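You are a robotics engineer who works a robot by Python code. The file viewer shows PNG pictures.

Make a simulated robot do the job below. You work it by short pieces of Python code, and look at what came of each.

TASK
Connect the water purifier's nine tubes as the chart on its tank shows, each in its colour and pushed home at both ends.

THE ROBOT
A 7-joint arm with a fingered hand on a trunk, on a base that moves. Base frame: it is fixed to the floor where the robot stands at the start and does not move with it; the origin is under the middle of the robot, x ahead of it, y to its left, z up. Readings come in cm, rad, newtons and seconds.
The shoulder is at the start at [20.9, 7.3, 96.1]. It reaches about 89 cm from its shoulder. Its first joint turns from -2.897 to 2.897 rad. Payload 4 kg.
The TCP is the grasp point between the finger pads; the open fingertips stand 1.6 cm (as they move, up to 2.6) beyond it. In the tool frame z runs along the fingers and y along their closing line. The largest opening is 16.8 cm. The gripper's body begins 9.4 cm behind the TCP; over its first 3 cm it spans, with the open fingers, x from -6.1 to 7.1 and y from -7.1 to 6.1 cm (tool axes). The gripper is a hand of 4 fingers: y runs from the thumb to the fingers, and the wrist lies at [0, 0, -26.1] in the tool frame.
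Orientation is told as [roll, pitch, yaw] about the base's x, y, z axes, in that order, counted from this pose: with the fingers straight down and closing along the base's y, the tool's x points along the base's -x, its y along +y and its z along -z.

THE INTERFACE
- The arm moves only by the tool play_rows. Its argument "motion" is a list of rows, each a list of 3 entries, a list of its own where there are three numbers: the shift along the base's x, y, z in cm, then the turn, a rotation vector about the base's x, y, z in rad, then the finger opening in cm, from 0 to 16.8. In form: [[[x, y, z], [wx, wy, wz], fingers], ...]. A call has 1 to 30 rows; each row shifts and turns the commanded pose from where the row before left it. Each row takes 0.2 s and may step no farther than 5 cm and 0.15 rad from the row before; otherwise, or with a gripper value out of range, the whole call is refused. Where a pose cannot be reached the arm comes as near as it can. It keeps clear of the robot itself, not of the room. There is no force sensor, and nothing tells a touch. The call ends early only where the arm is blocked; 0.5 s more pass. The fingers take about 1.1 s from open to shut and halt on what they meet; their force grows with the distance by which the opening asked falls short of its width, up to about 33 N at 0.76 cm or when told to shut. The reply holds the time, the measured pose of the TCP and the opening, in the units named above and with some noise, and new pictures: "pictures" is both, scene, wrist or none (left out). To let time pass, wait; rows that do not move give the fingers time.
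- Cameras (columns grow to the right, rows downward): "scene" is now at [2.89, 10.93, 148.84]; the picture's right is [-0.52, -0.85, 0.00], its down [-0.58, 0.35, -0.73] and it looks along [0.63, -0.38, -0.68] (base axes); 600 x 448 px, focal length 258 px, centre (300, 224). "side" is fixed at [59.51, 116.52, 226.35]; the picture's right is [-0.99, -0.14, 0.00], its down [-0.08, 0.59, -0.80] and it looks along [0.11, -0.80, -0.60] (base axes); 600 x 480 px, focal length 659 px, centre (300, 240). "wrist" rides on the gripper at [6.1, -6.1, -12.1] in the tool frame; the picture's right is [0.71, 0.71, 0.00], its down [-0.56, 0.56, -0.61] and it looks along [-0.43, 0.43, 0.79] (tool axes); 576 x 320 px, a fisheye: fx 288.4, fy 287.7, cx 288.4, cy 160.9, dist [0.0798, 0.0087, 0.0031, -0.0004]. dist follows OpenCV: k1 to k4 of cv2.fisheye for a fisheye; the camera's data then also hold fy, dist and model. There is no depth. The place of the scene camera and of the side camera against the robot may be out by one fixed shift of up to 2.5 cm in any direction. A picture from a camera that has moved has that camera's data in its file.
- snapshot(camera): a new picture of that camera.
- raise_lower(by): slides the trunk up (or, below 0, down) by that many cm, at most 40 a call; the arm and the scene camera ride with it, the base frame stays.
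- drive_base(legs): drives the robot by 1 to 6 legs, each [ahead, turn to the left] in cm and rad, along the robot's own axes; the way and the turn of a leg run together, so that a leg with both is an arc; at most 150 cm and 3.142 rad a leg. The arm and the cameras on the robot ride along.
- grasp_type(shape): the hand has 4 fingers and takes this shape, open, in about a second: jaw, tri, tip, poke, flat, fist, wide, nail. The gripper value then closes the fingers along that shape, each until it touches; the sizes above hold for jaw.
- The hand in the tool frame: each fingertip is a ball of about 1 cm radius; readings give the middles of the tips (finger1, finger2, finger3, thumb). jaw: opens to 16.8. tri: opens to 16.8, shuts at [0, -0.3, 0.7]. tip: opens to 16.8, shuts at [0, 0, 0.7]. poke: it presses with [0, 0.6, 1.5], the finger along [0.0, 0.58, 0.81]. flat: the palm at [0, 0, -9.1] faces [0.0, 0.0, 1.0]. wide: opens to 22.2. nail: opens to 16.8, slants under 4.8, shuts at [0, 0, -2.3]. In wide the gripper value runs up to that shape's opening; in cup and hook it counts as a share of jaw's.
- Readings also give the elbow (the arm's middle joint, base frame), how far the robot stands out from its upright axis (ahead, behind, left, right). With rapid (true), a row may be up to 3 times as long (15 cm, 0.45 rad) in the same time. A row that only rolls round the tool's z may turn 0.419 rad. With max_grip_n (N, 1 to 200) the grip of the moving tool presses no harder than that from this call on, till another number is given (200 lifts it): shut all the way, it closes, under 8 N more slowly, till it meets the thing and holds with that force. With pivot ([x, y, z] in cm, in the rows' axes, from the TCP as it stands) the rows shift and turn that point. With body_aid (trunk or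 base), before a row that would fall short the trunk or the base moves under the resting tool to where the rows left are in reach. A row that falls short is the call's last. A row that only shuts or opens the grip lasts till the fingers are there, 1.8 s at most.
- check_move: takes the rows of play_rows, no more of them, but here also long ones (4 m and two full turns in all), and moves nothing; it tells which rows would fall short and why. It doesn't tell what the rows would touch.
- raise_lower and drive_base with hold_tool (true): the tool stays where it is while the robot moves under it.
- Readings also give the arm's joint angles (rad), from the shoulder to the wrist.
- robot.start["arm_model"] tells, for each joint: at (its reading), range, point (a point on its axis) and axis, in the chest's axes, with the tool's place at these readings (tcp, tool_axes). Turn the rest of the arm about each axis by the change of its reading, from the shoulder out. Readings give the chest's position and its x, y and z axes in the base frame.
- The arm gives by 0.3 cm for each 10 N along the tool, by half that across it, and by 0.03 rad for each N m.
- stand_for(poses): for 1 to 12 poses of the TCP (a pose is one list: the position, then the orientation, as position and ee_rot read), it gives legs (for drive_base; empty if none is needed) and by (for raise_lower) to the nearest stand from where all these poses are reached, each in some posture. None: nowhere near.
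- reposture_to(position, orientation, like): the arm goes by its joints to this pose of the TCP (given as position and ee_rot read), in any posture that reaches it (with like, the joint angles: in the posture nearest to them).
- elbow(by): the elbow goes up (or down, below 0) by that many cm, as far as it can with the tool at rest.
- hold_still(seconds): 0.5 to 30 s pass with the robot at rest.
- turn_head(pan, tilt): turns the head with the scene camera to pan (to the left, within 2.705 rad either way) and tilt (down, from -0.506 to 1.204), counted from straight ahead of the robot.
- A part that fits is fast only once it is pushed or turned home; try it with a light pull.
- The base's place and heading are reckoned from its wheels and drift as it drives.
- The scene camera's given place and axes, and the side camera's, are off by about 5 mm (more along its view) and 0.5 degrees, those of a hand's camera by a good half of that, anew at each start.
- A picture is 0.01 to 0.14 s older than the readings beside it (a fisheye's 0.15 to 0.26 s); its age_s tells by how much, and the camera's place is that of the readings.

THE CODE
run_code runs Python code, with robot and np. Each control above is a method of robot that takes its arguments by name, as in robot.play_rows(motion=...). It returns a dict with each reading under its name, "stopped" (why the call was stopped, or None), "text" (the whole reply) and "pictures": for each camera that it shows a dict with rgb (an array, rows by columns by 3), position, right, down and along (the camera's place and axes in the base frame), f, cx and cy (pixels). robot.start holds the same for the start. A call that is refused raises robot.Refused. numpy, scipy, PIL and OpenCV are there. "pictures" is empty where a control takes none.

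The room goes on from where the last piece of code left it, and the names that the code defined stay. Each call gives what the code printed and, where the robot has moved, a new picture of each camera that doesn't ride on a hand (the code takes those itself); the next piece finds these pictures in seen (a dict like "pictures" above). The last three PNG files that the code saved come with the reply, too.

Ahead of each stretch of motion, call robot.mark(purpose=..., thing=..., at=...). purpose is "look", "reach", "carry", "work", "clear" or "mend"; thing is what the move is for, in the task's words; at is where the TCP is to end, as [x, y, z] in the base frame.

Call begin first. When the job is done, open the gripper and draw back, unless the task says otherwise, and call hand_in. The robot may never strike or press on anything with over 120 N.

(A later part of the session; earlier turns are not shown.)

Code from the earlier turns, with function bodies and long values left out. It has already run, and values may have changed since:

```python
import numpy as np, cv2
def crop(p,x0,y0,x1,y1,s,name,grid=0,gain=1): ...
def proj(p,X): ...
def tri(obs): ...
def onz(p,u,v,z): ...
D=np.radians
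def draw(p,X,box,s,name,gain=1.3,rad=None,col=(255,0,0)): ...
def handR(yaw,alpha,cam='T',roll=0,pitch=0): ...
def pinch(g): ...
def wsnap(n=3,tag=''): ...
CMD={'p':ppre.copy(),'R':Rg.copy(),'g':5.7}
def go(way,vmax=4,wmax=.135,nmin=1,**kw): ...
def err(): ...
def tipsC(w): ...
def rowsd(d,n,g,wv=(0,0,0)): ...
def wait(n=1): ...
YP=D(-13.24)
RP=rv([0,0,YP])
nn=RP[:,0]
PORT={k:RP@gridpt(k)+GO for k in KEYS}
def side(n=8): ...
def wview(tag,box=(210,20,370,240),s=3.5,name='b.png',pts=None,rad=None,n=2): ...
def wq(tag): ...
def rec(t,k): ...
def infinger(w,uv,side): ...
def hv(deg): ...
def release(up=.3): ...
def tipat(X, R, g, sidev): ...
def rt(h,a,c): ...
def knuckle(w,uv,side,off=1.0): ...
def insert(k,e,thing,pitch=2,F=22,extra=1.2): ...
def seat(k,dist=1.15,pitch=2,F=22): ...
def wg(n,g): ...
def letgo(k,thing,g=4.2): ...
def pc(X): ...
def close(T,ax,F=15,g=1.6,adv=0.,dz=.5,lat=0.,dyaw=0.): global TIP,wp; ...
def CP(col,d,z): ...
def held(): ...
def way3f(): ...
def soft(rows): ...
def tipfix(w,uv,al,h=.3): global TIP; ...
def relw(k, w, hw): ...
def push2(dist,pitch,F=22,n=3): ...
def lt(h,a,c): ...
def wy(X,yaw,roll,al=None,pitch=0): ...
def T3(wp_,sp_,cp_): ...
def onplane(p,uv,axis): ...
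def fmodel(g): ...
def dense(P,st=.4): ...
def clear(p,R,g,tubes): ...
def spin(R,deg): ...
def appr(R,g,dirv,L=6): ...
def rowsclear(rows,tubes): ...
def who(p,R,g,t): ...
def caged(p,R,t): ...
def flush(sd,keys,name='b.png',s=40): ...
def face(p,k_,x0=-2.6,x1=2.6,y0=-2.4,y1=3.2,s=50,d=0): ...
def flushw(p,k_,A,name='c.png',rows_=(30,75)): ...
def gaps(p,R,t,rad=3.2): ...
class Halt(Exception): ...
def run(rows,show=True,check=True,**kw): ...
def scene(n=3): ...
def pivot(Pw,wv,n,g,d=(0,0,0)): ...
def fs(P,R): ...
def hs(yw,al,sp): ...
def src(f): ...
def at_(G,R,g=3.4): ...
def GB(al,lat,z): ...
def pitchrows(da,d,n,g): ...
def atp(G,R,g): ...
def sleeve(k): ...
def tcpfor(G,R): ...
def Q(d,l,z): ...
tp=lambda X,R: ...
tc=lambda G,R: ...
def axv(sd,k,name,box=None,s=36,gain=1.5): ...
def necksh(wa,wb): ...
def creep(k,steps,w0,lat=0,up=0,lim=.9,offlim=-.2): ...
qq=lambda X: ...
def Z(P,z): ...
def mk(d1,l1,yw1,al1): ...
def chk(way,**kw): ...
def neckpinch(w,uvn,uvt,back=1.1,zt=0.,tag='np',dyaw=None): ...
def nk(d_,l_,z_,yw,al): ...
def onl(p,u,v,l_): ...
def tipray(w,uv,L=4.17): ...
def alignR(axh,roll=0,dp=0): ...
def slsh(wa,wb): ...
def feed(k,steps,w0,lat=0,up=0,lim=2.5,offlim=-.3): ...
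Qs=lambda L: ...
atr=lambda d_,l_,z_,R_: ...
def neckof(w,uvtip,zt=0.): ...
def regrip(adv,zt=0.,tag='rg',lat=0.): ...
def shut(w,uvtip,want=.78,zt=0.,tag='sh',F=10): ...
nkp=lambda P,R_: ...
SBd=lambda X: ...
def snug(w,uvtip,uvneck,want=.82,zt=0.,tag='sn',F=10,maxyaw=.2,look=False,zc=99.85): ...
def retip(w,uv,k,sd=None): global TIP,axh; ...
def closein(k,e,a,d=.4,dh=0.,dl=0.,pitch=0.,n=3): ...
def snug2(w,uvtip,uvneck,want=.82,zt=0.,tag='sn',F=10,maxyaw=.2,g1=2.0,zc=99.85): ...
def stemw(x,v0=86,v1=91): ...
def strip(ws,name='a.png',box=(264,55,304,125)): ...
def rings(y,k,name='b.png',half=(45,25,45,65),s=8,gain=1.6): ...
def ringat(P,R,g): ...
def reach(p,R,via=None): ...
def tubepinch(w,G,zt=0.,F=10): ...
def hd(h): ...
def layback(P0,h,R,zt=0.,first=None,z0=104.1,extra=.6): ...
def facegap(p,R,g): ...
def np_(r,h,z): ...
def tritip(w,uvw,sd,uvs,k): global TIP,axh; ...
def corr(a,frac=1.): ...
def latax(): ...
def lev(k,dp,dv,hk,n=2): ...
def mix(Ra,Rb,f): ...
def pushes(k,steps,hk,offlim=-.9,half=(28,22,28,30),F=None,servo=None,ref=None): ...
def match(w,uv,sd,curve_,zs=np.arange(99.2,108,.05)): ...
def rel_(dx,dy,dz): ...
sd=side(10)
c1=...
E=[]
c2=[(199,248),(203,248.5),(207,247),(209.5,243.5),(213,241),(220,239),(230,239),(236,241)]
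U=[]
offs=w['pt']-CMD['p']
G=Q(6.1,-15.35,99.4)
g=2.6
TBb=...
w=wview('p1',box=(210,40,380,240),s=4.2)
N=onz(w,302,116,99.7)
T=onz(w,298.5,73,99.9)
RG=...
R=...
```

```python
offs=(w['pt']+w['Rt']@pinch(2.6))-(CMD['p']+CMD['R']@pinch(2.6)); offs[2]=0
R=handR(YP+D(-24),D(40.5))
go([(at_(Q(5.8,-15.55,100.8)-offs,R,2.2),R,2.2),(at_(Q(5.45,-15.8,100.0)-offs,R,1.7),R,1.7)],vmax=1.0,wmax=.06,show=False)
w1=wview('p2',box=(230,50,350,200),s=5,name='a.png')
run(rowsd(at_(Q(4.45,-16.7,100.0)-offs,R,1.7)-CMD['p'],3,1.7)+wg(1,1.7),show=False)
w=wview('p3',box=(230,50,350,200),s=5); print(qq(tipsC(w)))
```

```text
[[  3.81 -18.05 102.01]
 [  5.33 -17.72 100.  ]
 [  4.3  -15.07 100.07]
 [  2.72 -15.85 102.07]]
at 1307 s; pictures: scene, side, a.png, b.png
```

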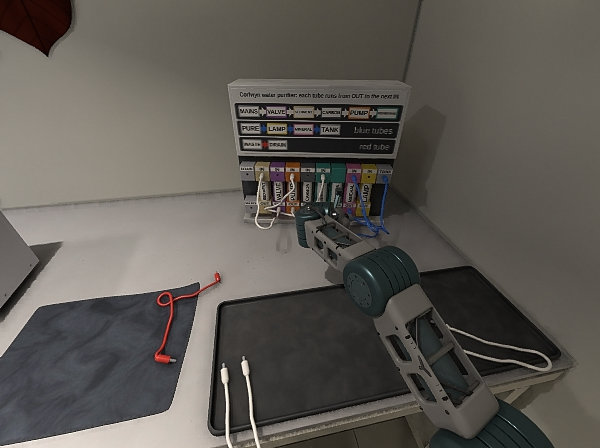

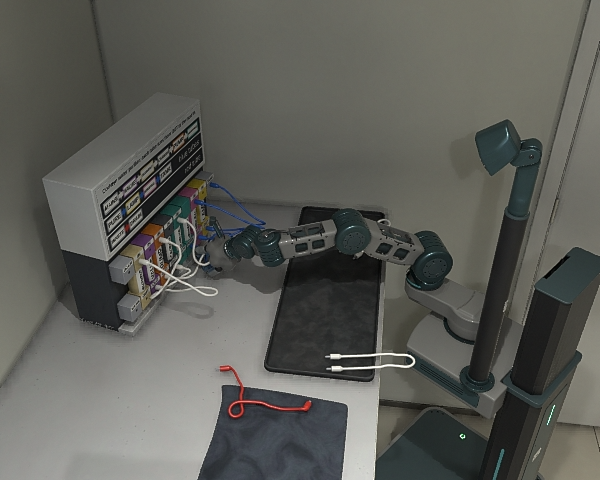

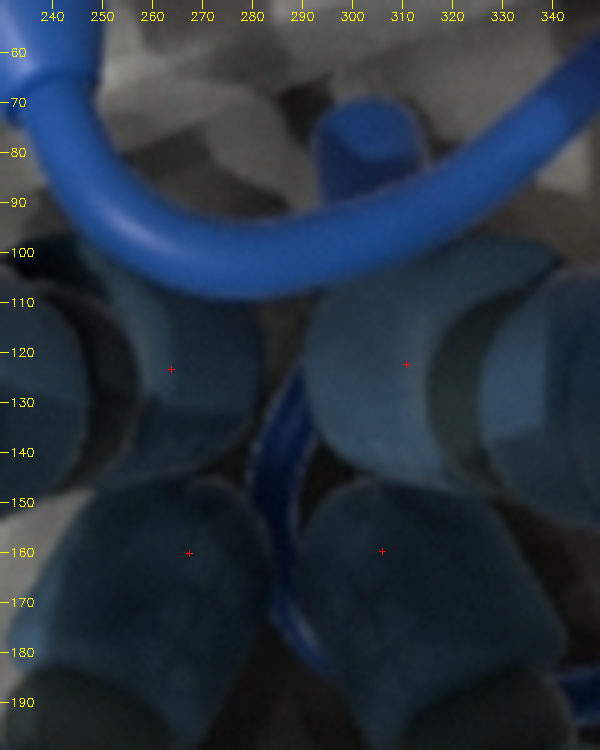

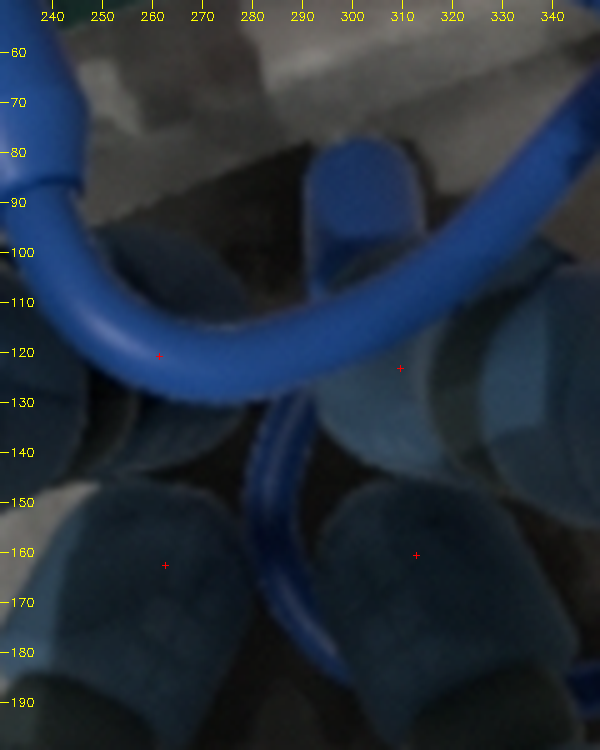

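```python
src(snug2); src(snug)
w=wview('q0',box=(200,30,400,220),s=4,name='a.png')
sd=side(10)
u=np.round(proj(sd,Q(4,-17,100))).astype(int); print(u)
crop(sd,u[0]-50,u[1]-45,u[0]+50,u[1]+35,10,'b.png',grid=10,gain=1.4)
print(qq(tipsC(w)[1]),qq(tipsC(w)[2]),qq(tipsC(w)[0]),qq(tipsC(w)[3]))
```

```text
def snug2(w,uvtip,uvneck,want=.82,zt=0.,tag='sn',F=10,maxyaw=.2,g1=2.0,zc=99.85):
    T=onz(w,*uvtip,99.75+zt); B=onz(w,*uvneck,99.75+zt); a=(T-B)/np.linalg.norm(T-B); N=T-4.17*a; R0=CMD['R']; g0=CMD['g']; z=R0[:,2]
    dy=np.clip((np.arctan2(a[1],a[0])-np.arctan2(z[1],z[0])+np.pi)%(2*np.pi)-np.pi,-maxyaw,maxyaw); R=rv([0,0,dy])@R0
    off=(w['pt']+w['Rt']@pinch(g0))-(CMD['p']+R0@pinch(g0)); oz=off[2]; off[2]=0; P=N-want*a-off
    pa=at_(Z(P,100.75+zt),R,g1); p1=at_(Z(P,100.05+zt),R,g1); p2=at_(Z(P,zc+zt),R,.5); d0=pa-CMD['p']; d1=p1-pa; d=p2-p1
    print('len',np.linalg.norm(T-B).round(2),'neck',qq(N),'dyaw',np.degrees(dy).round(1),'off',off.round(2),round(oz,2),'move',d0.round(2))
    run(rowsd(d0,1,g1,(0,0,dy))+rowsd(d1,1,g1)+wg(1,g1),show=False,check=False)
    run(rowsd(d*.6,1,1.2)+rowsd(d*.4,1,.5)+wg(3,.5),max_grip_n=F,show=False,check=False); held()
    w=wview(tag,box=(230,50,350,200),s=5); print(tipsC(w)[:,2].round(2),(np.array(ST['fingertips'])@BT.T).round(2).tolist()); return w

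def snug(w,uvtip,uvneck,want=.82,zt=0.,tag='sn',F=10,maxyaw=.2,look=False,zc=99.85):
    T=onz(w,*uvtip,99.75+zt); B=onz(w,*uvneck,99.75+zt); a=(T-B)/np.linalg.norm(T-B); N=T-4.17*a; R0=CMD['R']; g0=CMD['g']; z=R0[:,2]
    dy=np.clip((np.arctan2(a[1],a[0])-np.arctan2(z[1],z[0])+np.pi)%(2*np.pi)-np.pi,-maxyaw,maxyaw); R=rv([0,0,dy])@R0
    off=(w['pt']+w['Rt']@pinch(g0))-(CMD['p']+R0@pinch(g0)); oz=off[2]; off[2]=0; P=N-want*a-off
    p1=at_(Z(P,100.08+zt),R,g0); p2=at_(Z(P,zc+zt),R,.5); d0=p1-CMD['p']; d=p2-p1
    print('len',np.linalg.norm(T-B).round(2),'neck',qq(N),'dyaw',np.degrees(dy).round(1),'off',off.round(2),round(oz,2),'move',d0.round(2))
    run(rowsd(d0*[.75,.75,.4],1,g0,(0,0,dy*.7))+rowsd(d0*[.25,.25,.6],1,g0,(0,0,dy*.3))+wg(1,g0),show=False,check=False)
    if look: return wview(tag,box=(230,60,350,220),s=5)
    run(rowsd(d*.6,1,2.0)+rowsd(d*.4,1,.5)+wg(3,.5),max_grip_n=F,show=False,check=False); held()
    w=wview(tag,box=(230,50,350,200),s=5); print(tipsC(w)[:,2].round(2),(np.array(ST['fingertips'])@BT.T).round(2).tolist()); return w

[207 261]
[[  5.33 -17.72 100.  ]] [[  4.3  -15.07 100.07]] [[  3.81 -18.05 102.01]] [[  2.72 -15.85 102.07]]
at 1307 s; pictures: a.png, b.png
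```

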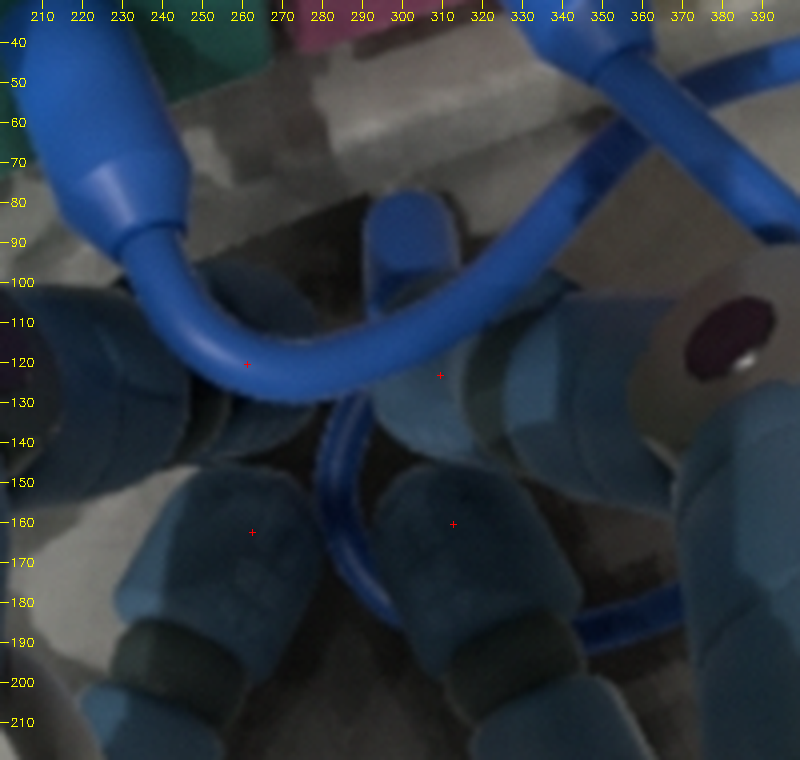

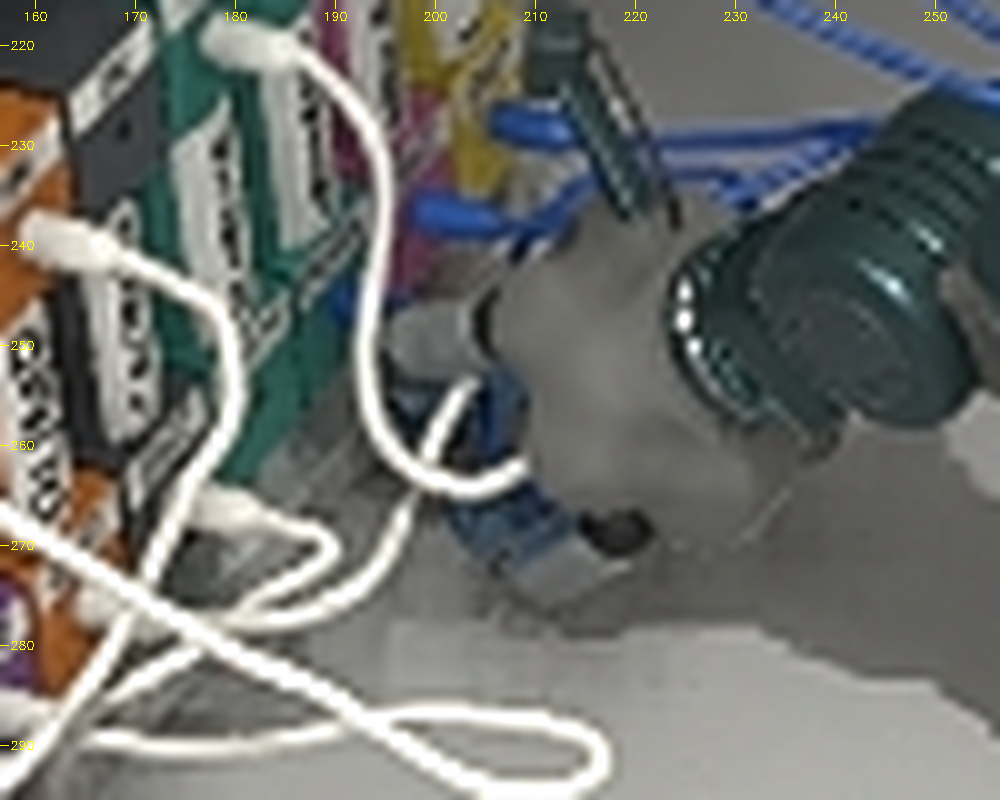

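```python
w=wsnap(10,'q1')
P=[Q(0,l,z) for l in np.arange(-24,-14,.5) for z in (99.1,101.1)]
draw(w,P,(260,30,350,140),9,'a.png',2.6)
for z in (99.75,100.2,100.7): print(z,qq(onz(w,302,77,z)),qq(onz(w,287,135,z-.3)),qq(onz(w,283,155,z-.3)),qq(onz(w,300,185,z-.3)),qq(onz(w,370,183,z-.3)))
draw(w,tipsC(w),(0,0,576,320),2,'b.png',1.6)
print(qq(w['position']), qq(CMD['p']), qq(w['pt']))
```

```text
99.75 [[  0.16 -19.39  99.75]] [[  3.2  -17.04  99.45]] [[  4.23 -16.34  99.45]] [[  6.24 -16.53  99.45]] [[  7.81 -20.34  99.45]]
100.2 [[  0.37 -19.27 100.2 ]] [[  3.33 -16.99  99.9 ]] [[  4.33 -16.31  99.9 ]] [[  6.29 -16.49  99.9 ]] [[  7.81 -20.2   99.9 ]]
100.7 [[  0.61 -19.14 100.7 ]] [[  3.47 -16.93 100.4 ]] [[  4.44 -16.27 100.4 ]] [[  6.34 -16.45 100.4 ]] [[  7.81 -20.04 100.4 ]]
[[  7.83 -15.08 115.91]] [[  4.13 -16.24 101.4 ]] [[  4.48 -16.5  101.54]]
at 1307 s; pictures: a.png, b.png
```

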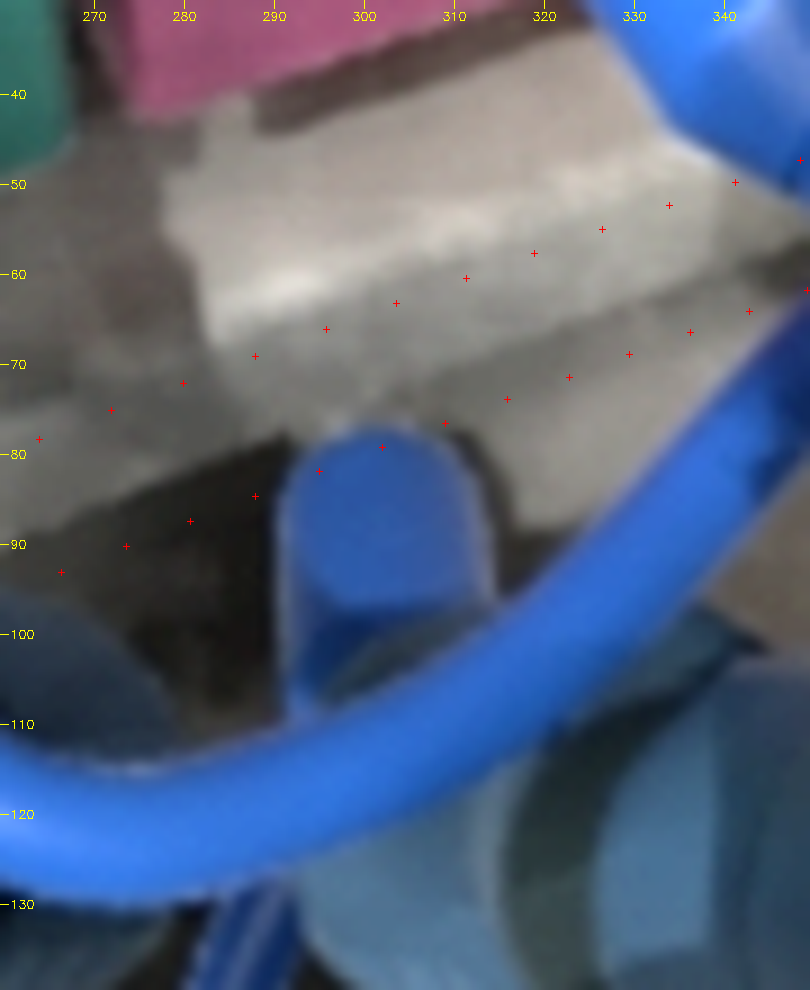

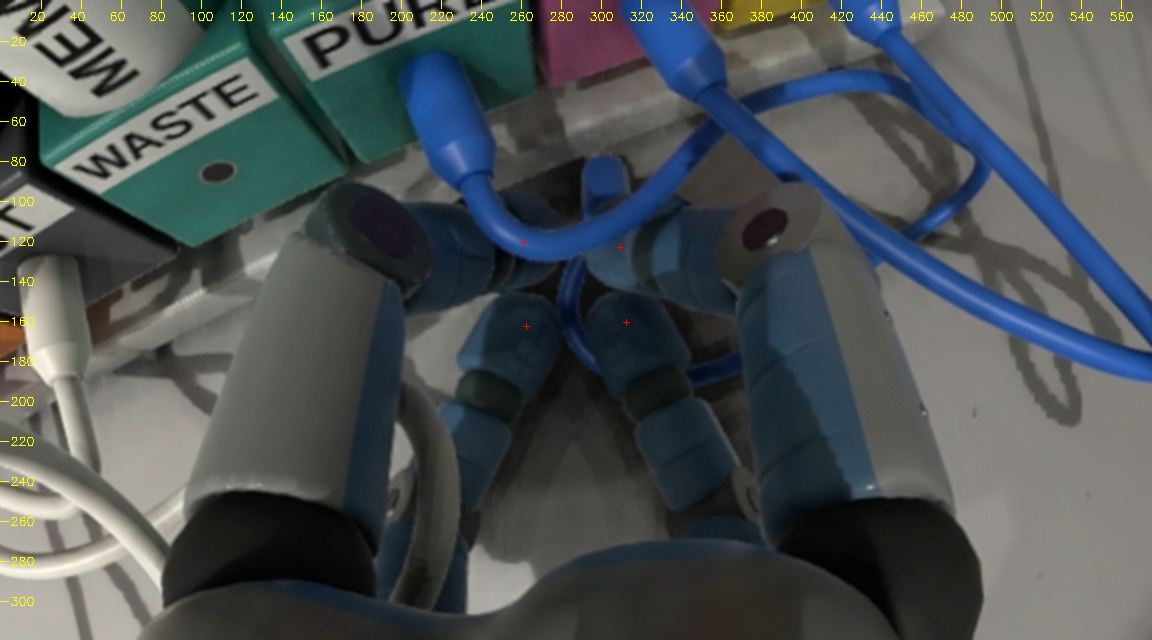

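```python
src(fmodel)
def plugpts(k): return dense([PORT[k]-.2*nn,PORT[k]-2.0*nn],.3)
def neckpts(k): return dense([PORT[k]-2.4*nn,PORT[k]-4.0*nn],.3)
def atq(d,l,z,h,al,g,roll=0):
    R=handR(YP+D(h),D(al),roll=D(roll)); return at_(Q(d,l,z),R,g),R
OB={k:plugpts(k) for k in ('b4','b6','b7','b8')}; OB.update({'n'+k:neckpts(k) for k in ('b4','b7','b8')})
for (d,l,h) in ((3.35,-17.9,-30),(3.35,-17.9,-15),(3.4,-10,0),(3.3,-10.5,15),(4.8,-16.4,-24)):
    for al in (36,43,50):
        p,R=atq(d,l,100.05,h,al,1.2); print(d,l,h,al,clear(p,R,1.2,OB))
```

```text
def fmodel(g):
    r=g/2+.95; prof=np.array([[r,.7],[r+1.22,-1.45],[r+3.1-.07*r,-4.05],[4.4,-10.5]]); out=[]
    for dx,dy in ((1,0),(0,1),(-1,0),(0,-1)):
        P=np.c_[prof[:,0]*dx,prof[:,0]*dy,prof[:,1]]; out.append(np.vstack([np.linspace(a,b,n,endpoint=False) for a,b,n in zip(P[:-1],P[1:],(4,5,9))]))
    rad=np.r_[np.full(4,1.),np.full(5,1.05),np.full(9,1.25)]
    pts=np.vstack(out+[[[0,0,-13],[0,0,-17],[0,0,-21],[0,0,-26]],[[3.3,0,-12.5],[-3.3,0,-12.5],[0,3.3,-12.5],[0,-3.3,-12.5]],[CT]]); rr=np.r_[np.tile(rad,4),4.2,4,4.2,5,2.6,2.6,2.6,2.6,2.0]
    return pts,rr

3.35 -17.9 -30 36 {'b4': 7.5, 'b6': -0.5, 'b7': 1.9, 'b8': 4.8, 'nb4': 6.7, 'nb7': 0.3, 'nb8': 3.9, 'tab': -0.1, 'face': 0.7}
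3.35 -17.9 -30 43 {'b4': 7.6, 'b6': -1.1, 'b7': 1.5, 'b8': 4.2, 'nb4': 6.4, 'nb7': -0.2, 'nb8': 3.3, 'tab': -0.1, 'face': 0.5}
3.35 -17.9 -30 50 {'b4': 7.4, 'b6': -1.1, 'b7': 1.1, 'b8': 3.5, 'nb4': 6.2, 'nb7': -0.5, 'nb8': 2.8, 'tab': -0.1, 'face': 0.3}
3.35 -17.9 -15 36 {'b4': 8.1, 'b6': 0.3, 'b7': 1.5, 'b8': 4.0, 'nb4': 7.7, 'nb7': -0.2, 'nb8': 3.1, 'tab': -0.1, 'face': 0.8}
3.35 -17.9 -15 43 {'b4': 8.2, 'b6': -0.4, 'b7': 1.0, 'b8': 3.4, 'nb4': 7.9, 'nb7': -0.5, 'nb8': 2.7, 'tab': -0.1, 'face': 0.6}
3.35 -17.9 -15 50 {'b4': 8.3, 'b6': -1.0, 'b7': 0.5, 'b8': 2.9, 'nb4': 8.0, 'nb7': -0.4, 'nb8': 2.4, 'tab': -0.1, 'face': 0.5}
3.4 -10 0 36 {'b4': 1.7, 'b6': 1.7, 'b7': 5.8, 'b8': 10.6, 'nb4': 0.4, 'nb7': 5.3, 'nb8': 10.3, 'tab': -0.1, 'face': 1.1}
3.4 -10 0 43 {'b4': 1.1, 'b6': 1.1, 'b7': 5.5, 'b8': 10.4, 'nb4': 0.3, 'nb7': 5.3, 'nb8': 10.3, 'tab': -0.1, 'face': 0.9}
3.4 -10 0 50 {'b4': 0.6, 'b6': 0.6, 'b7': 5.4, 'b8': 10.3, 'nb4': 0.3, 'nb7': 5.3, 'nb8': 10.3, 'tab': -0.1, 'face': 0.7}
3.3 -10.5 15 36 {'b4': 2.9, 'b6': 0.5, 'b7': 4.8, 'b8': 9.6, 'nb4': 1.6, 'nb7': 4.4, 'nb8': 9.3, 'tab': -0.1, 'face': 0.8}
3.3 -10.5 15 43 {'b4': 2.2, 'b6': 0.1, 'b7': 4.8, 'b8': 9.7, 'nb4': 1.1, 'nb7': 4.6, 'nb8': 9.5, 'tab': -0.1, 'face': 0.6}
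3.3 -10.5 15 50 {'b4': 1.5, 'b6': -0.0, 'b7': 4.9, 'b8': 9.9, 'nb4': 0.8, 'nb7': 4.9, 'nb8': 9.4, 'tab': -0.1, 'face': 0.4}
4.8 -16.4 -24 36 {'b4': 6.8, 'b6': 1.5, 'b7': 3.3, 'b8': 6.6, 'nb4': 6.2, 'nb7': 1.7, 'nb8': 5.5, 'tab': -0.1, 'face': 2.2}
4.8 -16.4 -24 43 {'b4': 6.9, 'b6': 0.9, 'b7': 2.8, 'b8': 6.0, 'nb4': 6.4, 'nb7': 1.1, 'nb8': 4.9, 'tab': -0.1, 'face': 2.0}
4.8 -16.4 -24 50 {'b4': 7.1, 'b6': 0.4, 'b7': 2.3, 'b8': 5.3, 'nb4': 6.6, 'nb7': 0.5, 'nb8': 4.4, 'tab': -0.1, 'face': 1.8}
at 1307 s; pictures: none, as the robot has not moved
```

```python
m=tipsC(w)[1:3].mean(0); G=onz(w,285,158,99.5); print(qq(m),qq(G))
robot.mark(purpose='mend',thing='blue tube, loose end',at=[float(x) for x in Q(7,-10,101.4)])
p2=at_(Z(CMD['p']+CMD['R']@pinch(1.7),99.86),CMD['R'],.5); d=p2-CMD['p']; print(d)
run(rowsd(d*.6,1,1.2)+rowsd(d*.4,1,.5)+wg(3,.5),max_grip_n=10,show=False,check=False); held()
w=wview('q2',box=(200,30,400,220),s=4,name='a.png')
print(qq(tipsC(w)))
```

```text
[[  4.82 -16.39 100.03]] [[  4.45 -16.37  99.5 ]]
[-0.22  0.17 -0.46]
t 1308.3 d 1.81 g 1.55
[[  4.29 -17.62 101.56]
 [  5.19 -17.27 100.38]
 [  4.54 -15.59 100.16]
 [  3.74 -16.27 101.59]]
at 1309 s; pictures: scene, side, a.png
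```

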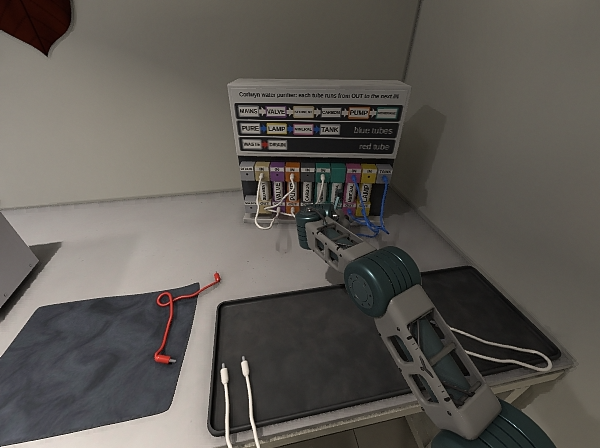

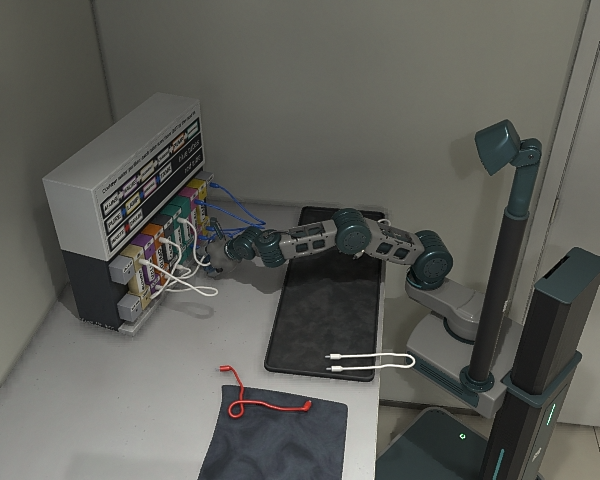

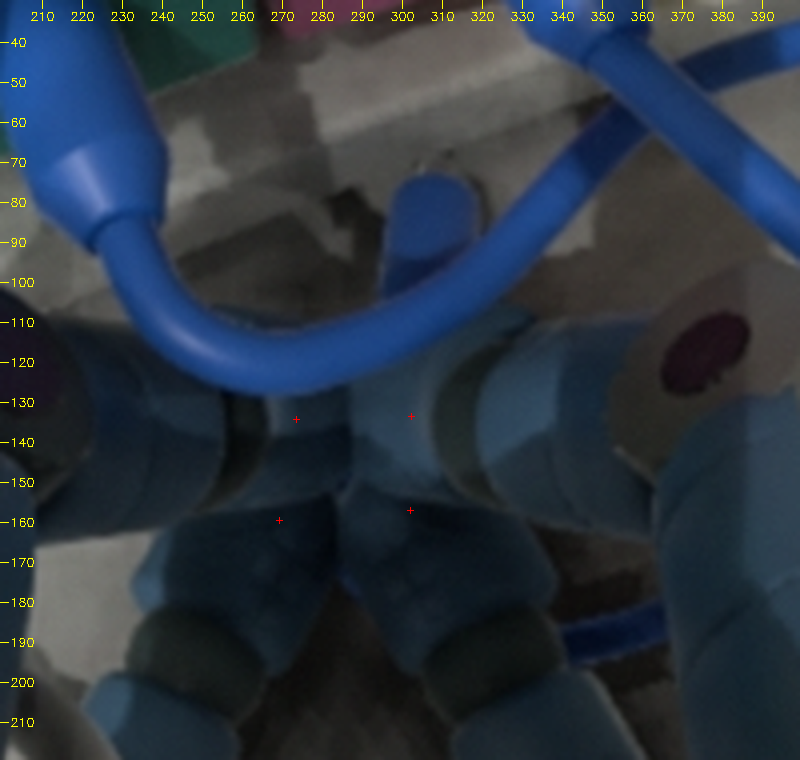

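```python
R=CMD['R']; d=-2.5*hd(-24)+[0,0,.35]
run(rowsd(d*[.4,.4,.2],1,.5)+rowsd(d*[.6,.6,.8],1,.5)+wait(1),show=False,check=False); held()
w=wview('q3',box=(200,30,400,220),s=4,name='a.png')
print(qq(tipsC(w)))
```

```text
t 1311.9 d 1.77 g 1.5
[[  6.4  -16.79 101.47]
 [  7.38 -16.43 100.27]
 [  6.64 -14.84 100.01]
 [  5.93 -15.43 101.48]]
at 1313 s; pictures: scene, side, a.png
```

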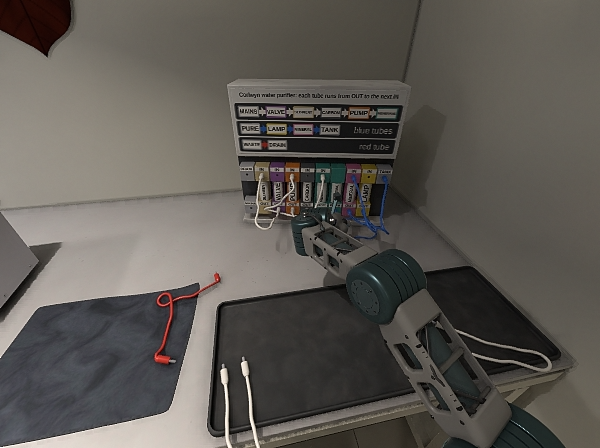

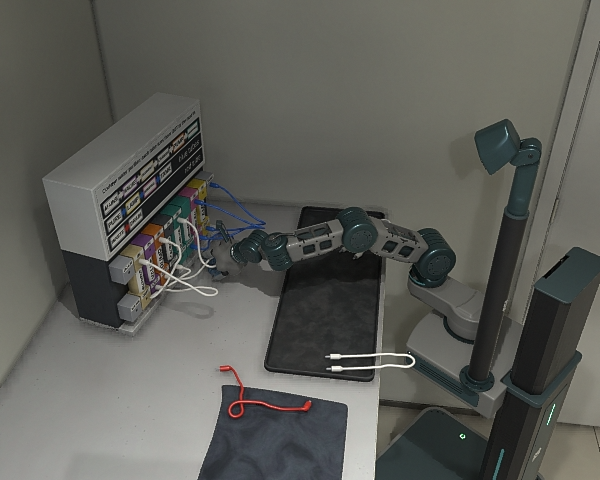

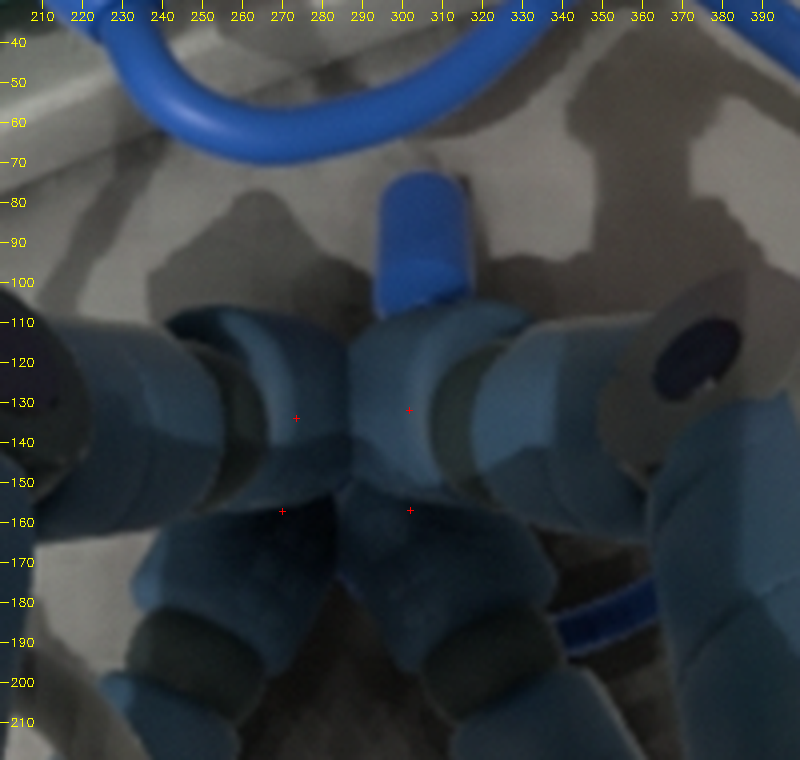

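```python
m=tipsC(w)[1:3].mean(0); S=onz(w,305,73,99.9); print(qq(S),np.linalg.norm(S-m))
way=[]
for d_,l_,h_ in ((7.9,-14.0,-16),(7.9,-11.5,-5),(7.4,-9.3,2)):
    p,R=atq(d_,l_,100.05,h_,41,.5); way.append((p,R,.5)); print(clear(p,R,.5,OB))
print(qq(CMD['p']+CMD['R']@pinch(.5)))
go(way,vmax=1.3,wmax=.06,show=False); run(wait(1),show=False); held()
w=wview('q4',box=(200,30,400,220),s=4,name='a.png')
print(qq(tipsC(w)))
```

```text
[[  2.63 -18.81  99.9 ]] 5.418063328709249
{'b4': 6.9, 'b6': 5.2, 'b7': 6.8, 'b8': 9.9, 'nb4': 5.6, 'nb7': 5.2, 'nb8': 8.7, 'tab': -0.1, 'face': 5.6}
{'b4': 6.0, 'b6': 5.5, 'b7': 7.6, 'b8': 11.3, 'nb4': 4.3, 'nb7': 6.2, 'nb8': 10.3, 'tab': -0.1, 'face': 5.7}
{'b4': 5.1, 'b6': 5.4, 'b7': 8.5, 'b8': 12.7, 'nb4': 3.3, 'nb7': 7.3, 'nb8': 11.9, 'tab': -0.1, 'face': 5.3}
[[  6.67 -15.12 100.21]]
t 1315.3 d 1.67 g 1.09
[[  6.75 -10.67 101.42]
 [  7.7  -10.74 100.27]
 [  7.78  -9.08 100.13]
 [  6.92  -9.24 101.45]]
at 1316 s; pictures: scene, side, a.png
```

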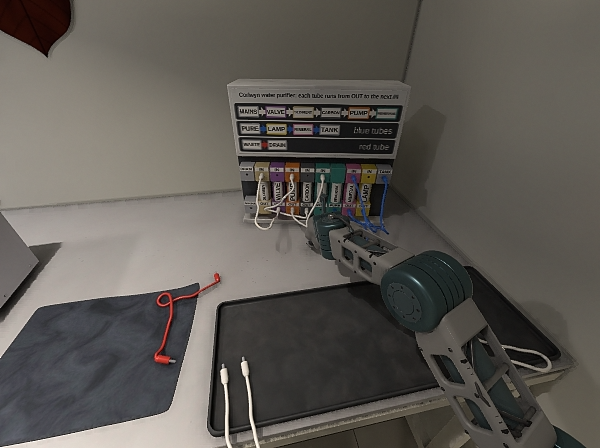

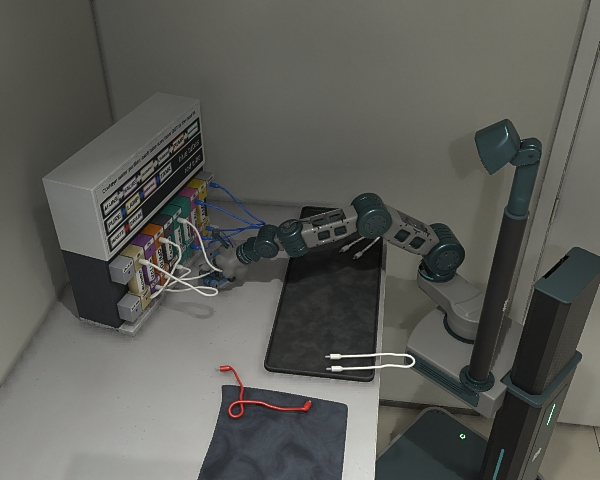

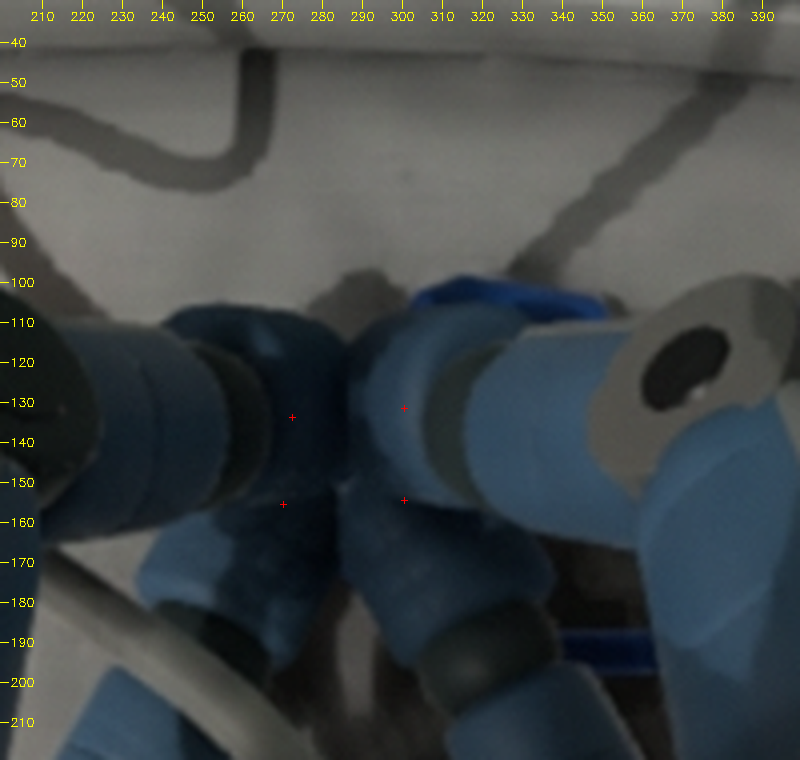

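```python
w=wsnap(6,'q5'); draw(w,tipsC(w),(0,0,576,320),2,'a.png',1.8)
sc=scene(8); u=np.round(proj(sc,Q(6,-18,101))).astype(int); crop(sc,u[0]-40,u[1]-35,u[0]+50,u[1]+25,11,'b.png',grid=10,gain=1.6)
sd=side(10); u=np.round(proj(sd,Q(6,-18,101))).astype(int); crop(sd,u[0]-35,u[1]-50,u[0]+55,u[1]+30,10,'c.png',grid=10,gain=1.4)
```

```text
at 1322 s; pictures: a.png, b.png, c.png
```

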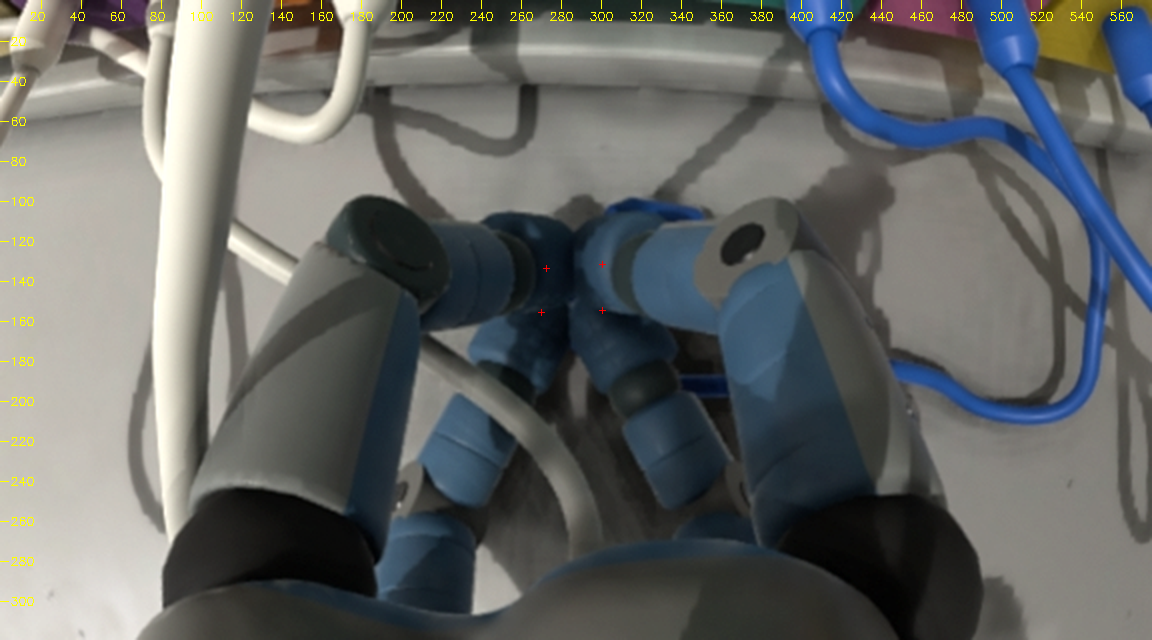

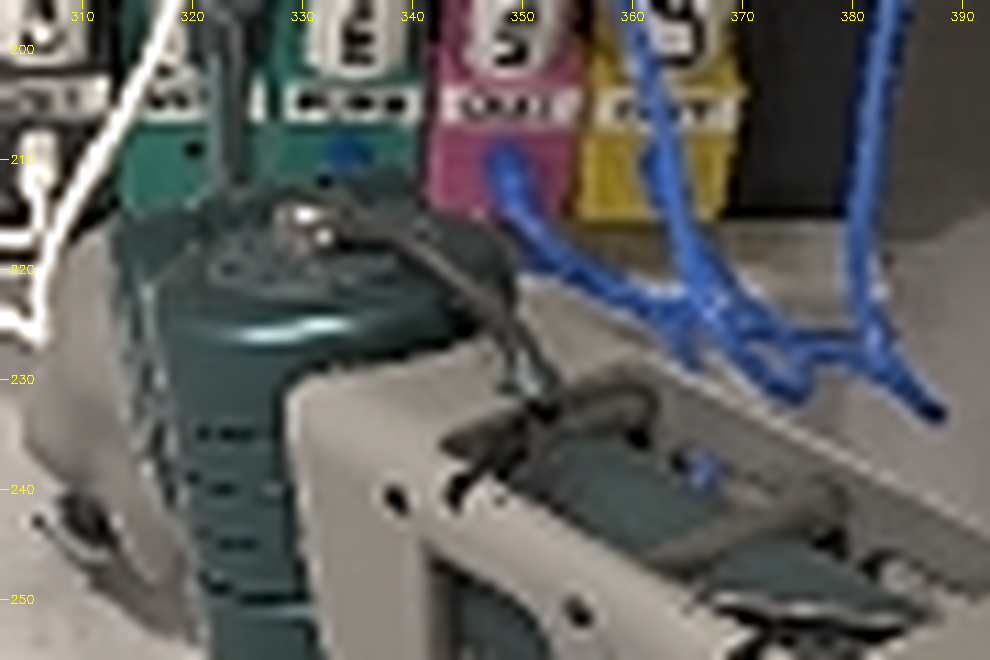

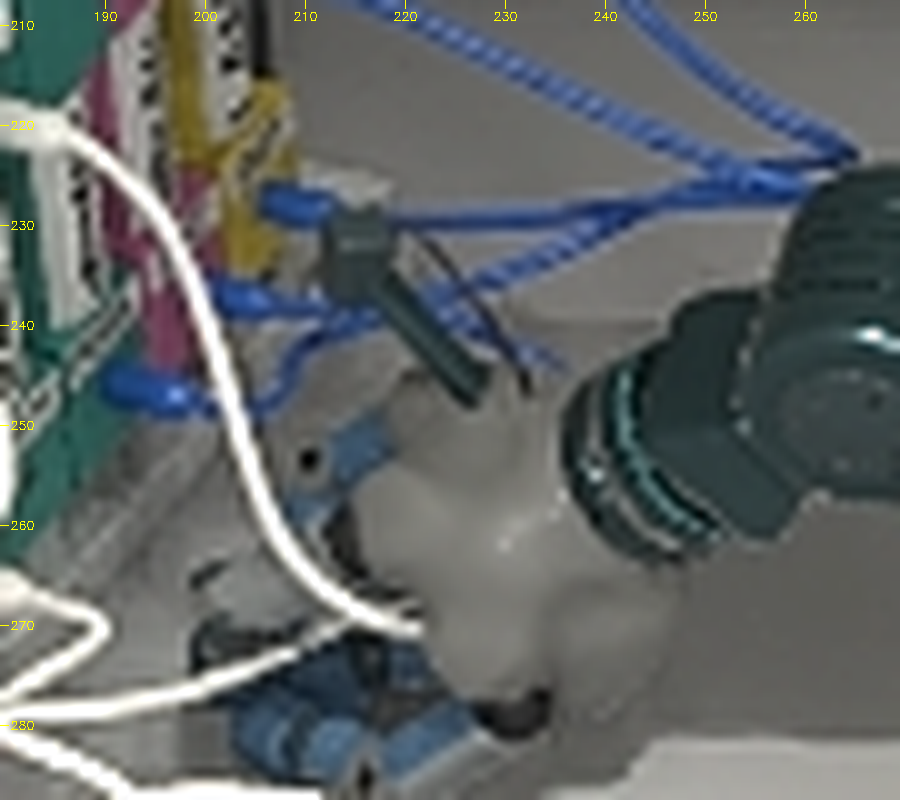

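```python
way=[]
for d_,l_,h_ in ((7.6,-11.8,-6),(7.6,-14.5,-18)):
    p,R=atq(d_,l_,100.05,h_,41,.5); way.append((p,R,.5))
go(way,vmax=1.5,wmax=.07,show=False); run(wait(1),show=False); held()
w=wsnap(4,'q6'); draw(w,tipsC(w),(140,0,576,260),2.5,'a.png',1.8)
print(qq(tipsC(w)))
```

```text
t 1326.3 d 1.74 g 1.08
[[  7.13 -15.9  101.31]
 [  8.04 -15.65 100.15]
 [  7.62 -13.98  99.9 ]
 [  6.81 -14.5  101.34]]
at 1326 s; pictures: scene, side, a.png
```

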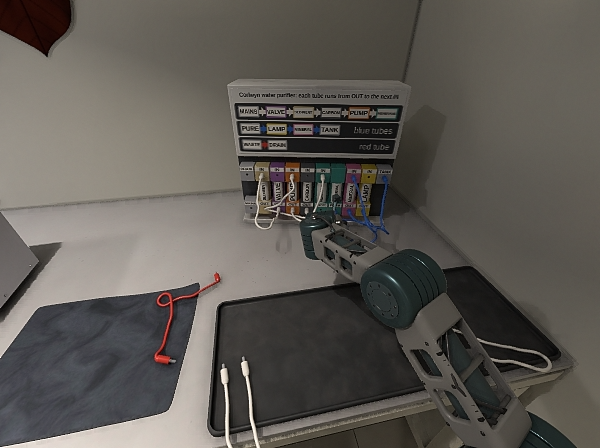

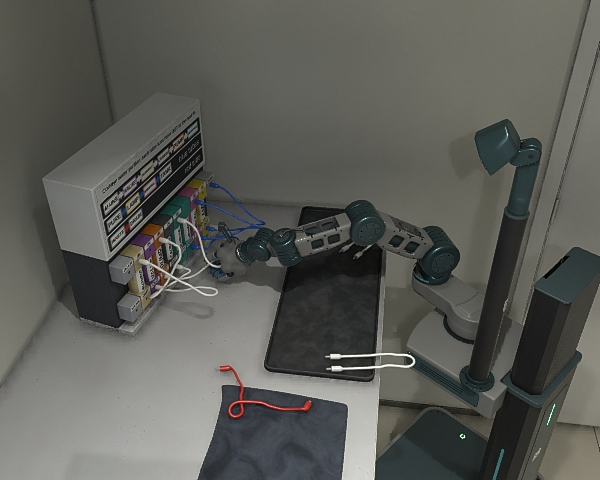

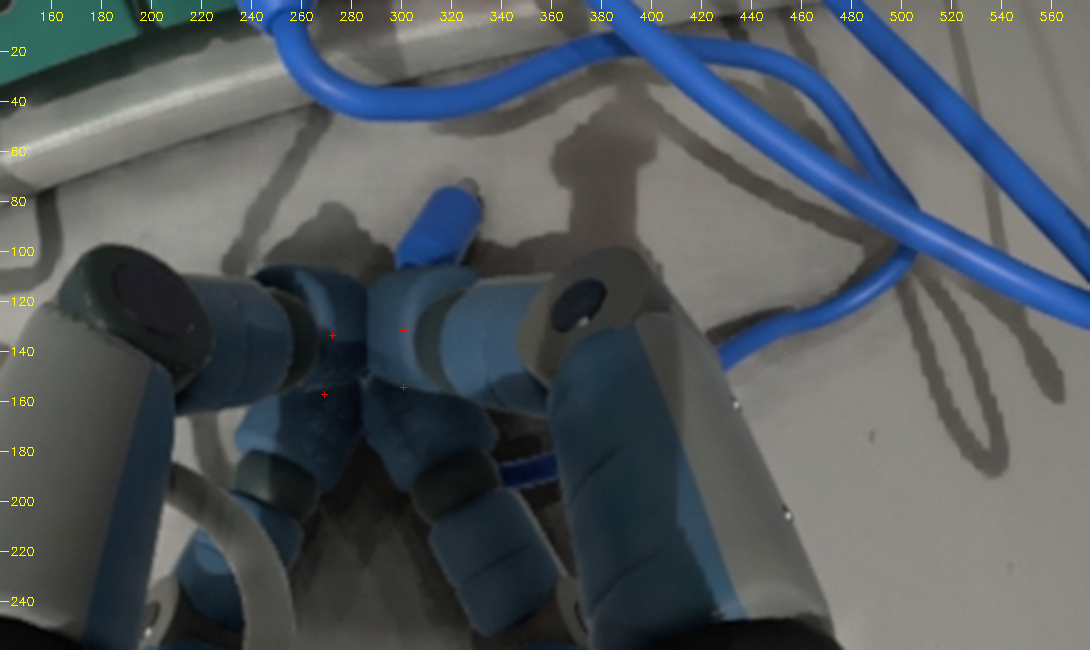

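```python
R=CMD['R']; P=CMD['p']+R@pinch(.5); p=at_(Z(P,100.2),R,2.0); d=p-CMD['p']; print(d)
run(rowsd(d*.6,1,1.5)+rowsd(d*.4,1,2.0)+wg(3,2.0),show=False,check=False); held()
w=wsnap(4,'q7'); draw(w,tipsC(w),(140,0,576,260),2.5,'a.png',1.8)
print(qq(tipsC(w)))
```

```text
[ 0.3  -0.18  0.55]
t 1327.4 d 2.76 g 2.08
[[  6.53 -16.88 102.12]
 [  8.31 -16.35 100.  ]
 [  7.47 -13.72 100.11]
 [  5.66 -14.34 102.18]]
at 1327 s; pictures: scene, side, a.png
```

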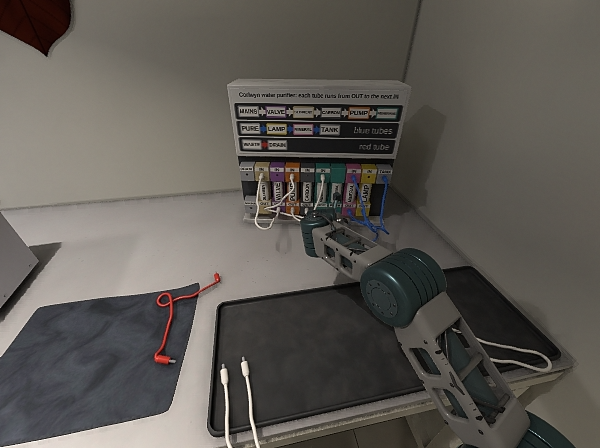

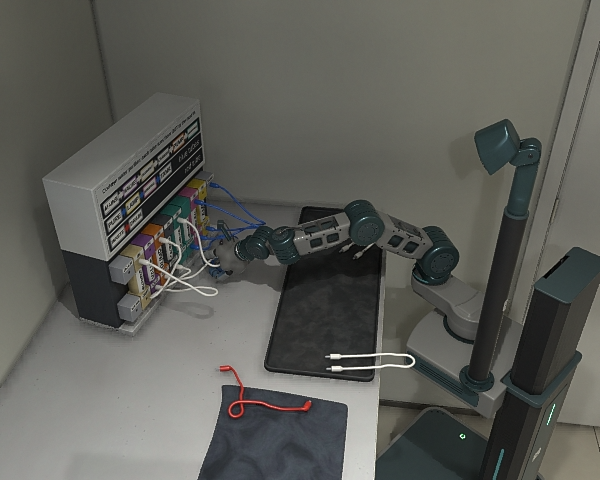

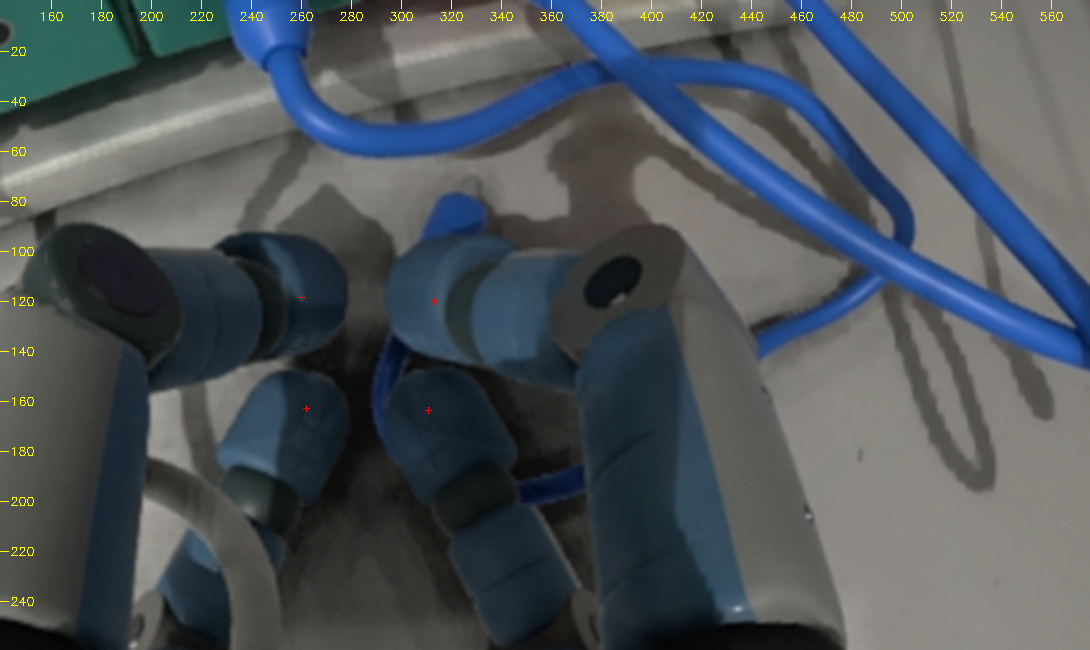

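```python
print(qq(onz(w,329,70,99.6)),qq(onz(w,324,80,99.75)))
way=[]
for d_,l_,h_ in ((6.5,-15.0,-17),(5.6,-15.2,-16),(6.1,-16.5,-15)):
    p,R=atq(d_,l_,100.22,h_,41,2.0); way.append((p,R,2.0))
print(qq(CMD['p']+CMD['R']@pinch(2.0)))
go(way,vmax=1.2,wmax=.07,show=False); run(wait(1),show=False); held()
w=wsnap(4,'q8'); draw(w,tipsC(w),(200,20,420,230),4,'a.png',1.8)
print(qq(tipsC(w)))
```

```text
[[  2.84 -19.46  99.6 ]] [[  3.49 -18.86  99.75]]
[[  7.6 -14.5 100.2]]
t 1329.1 d 2.76 g 2.04
[[  4.85 -18.82 102.21]
 [  6.55 -18.51 100.14]
 [  6.01 -15.81 100.25]
 [  4.1  -16.23 102.26]]
at 1329 s; pictures: scene, side, a.png
```

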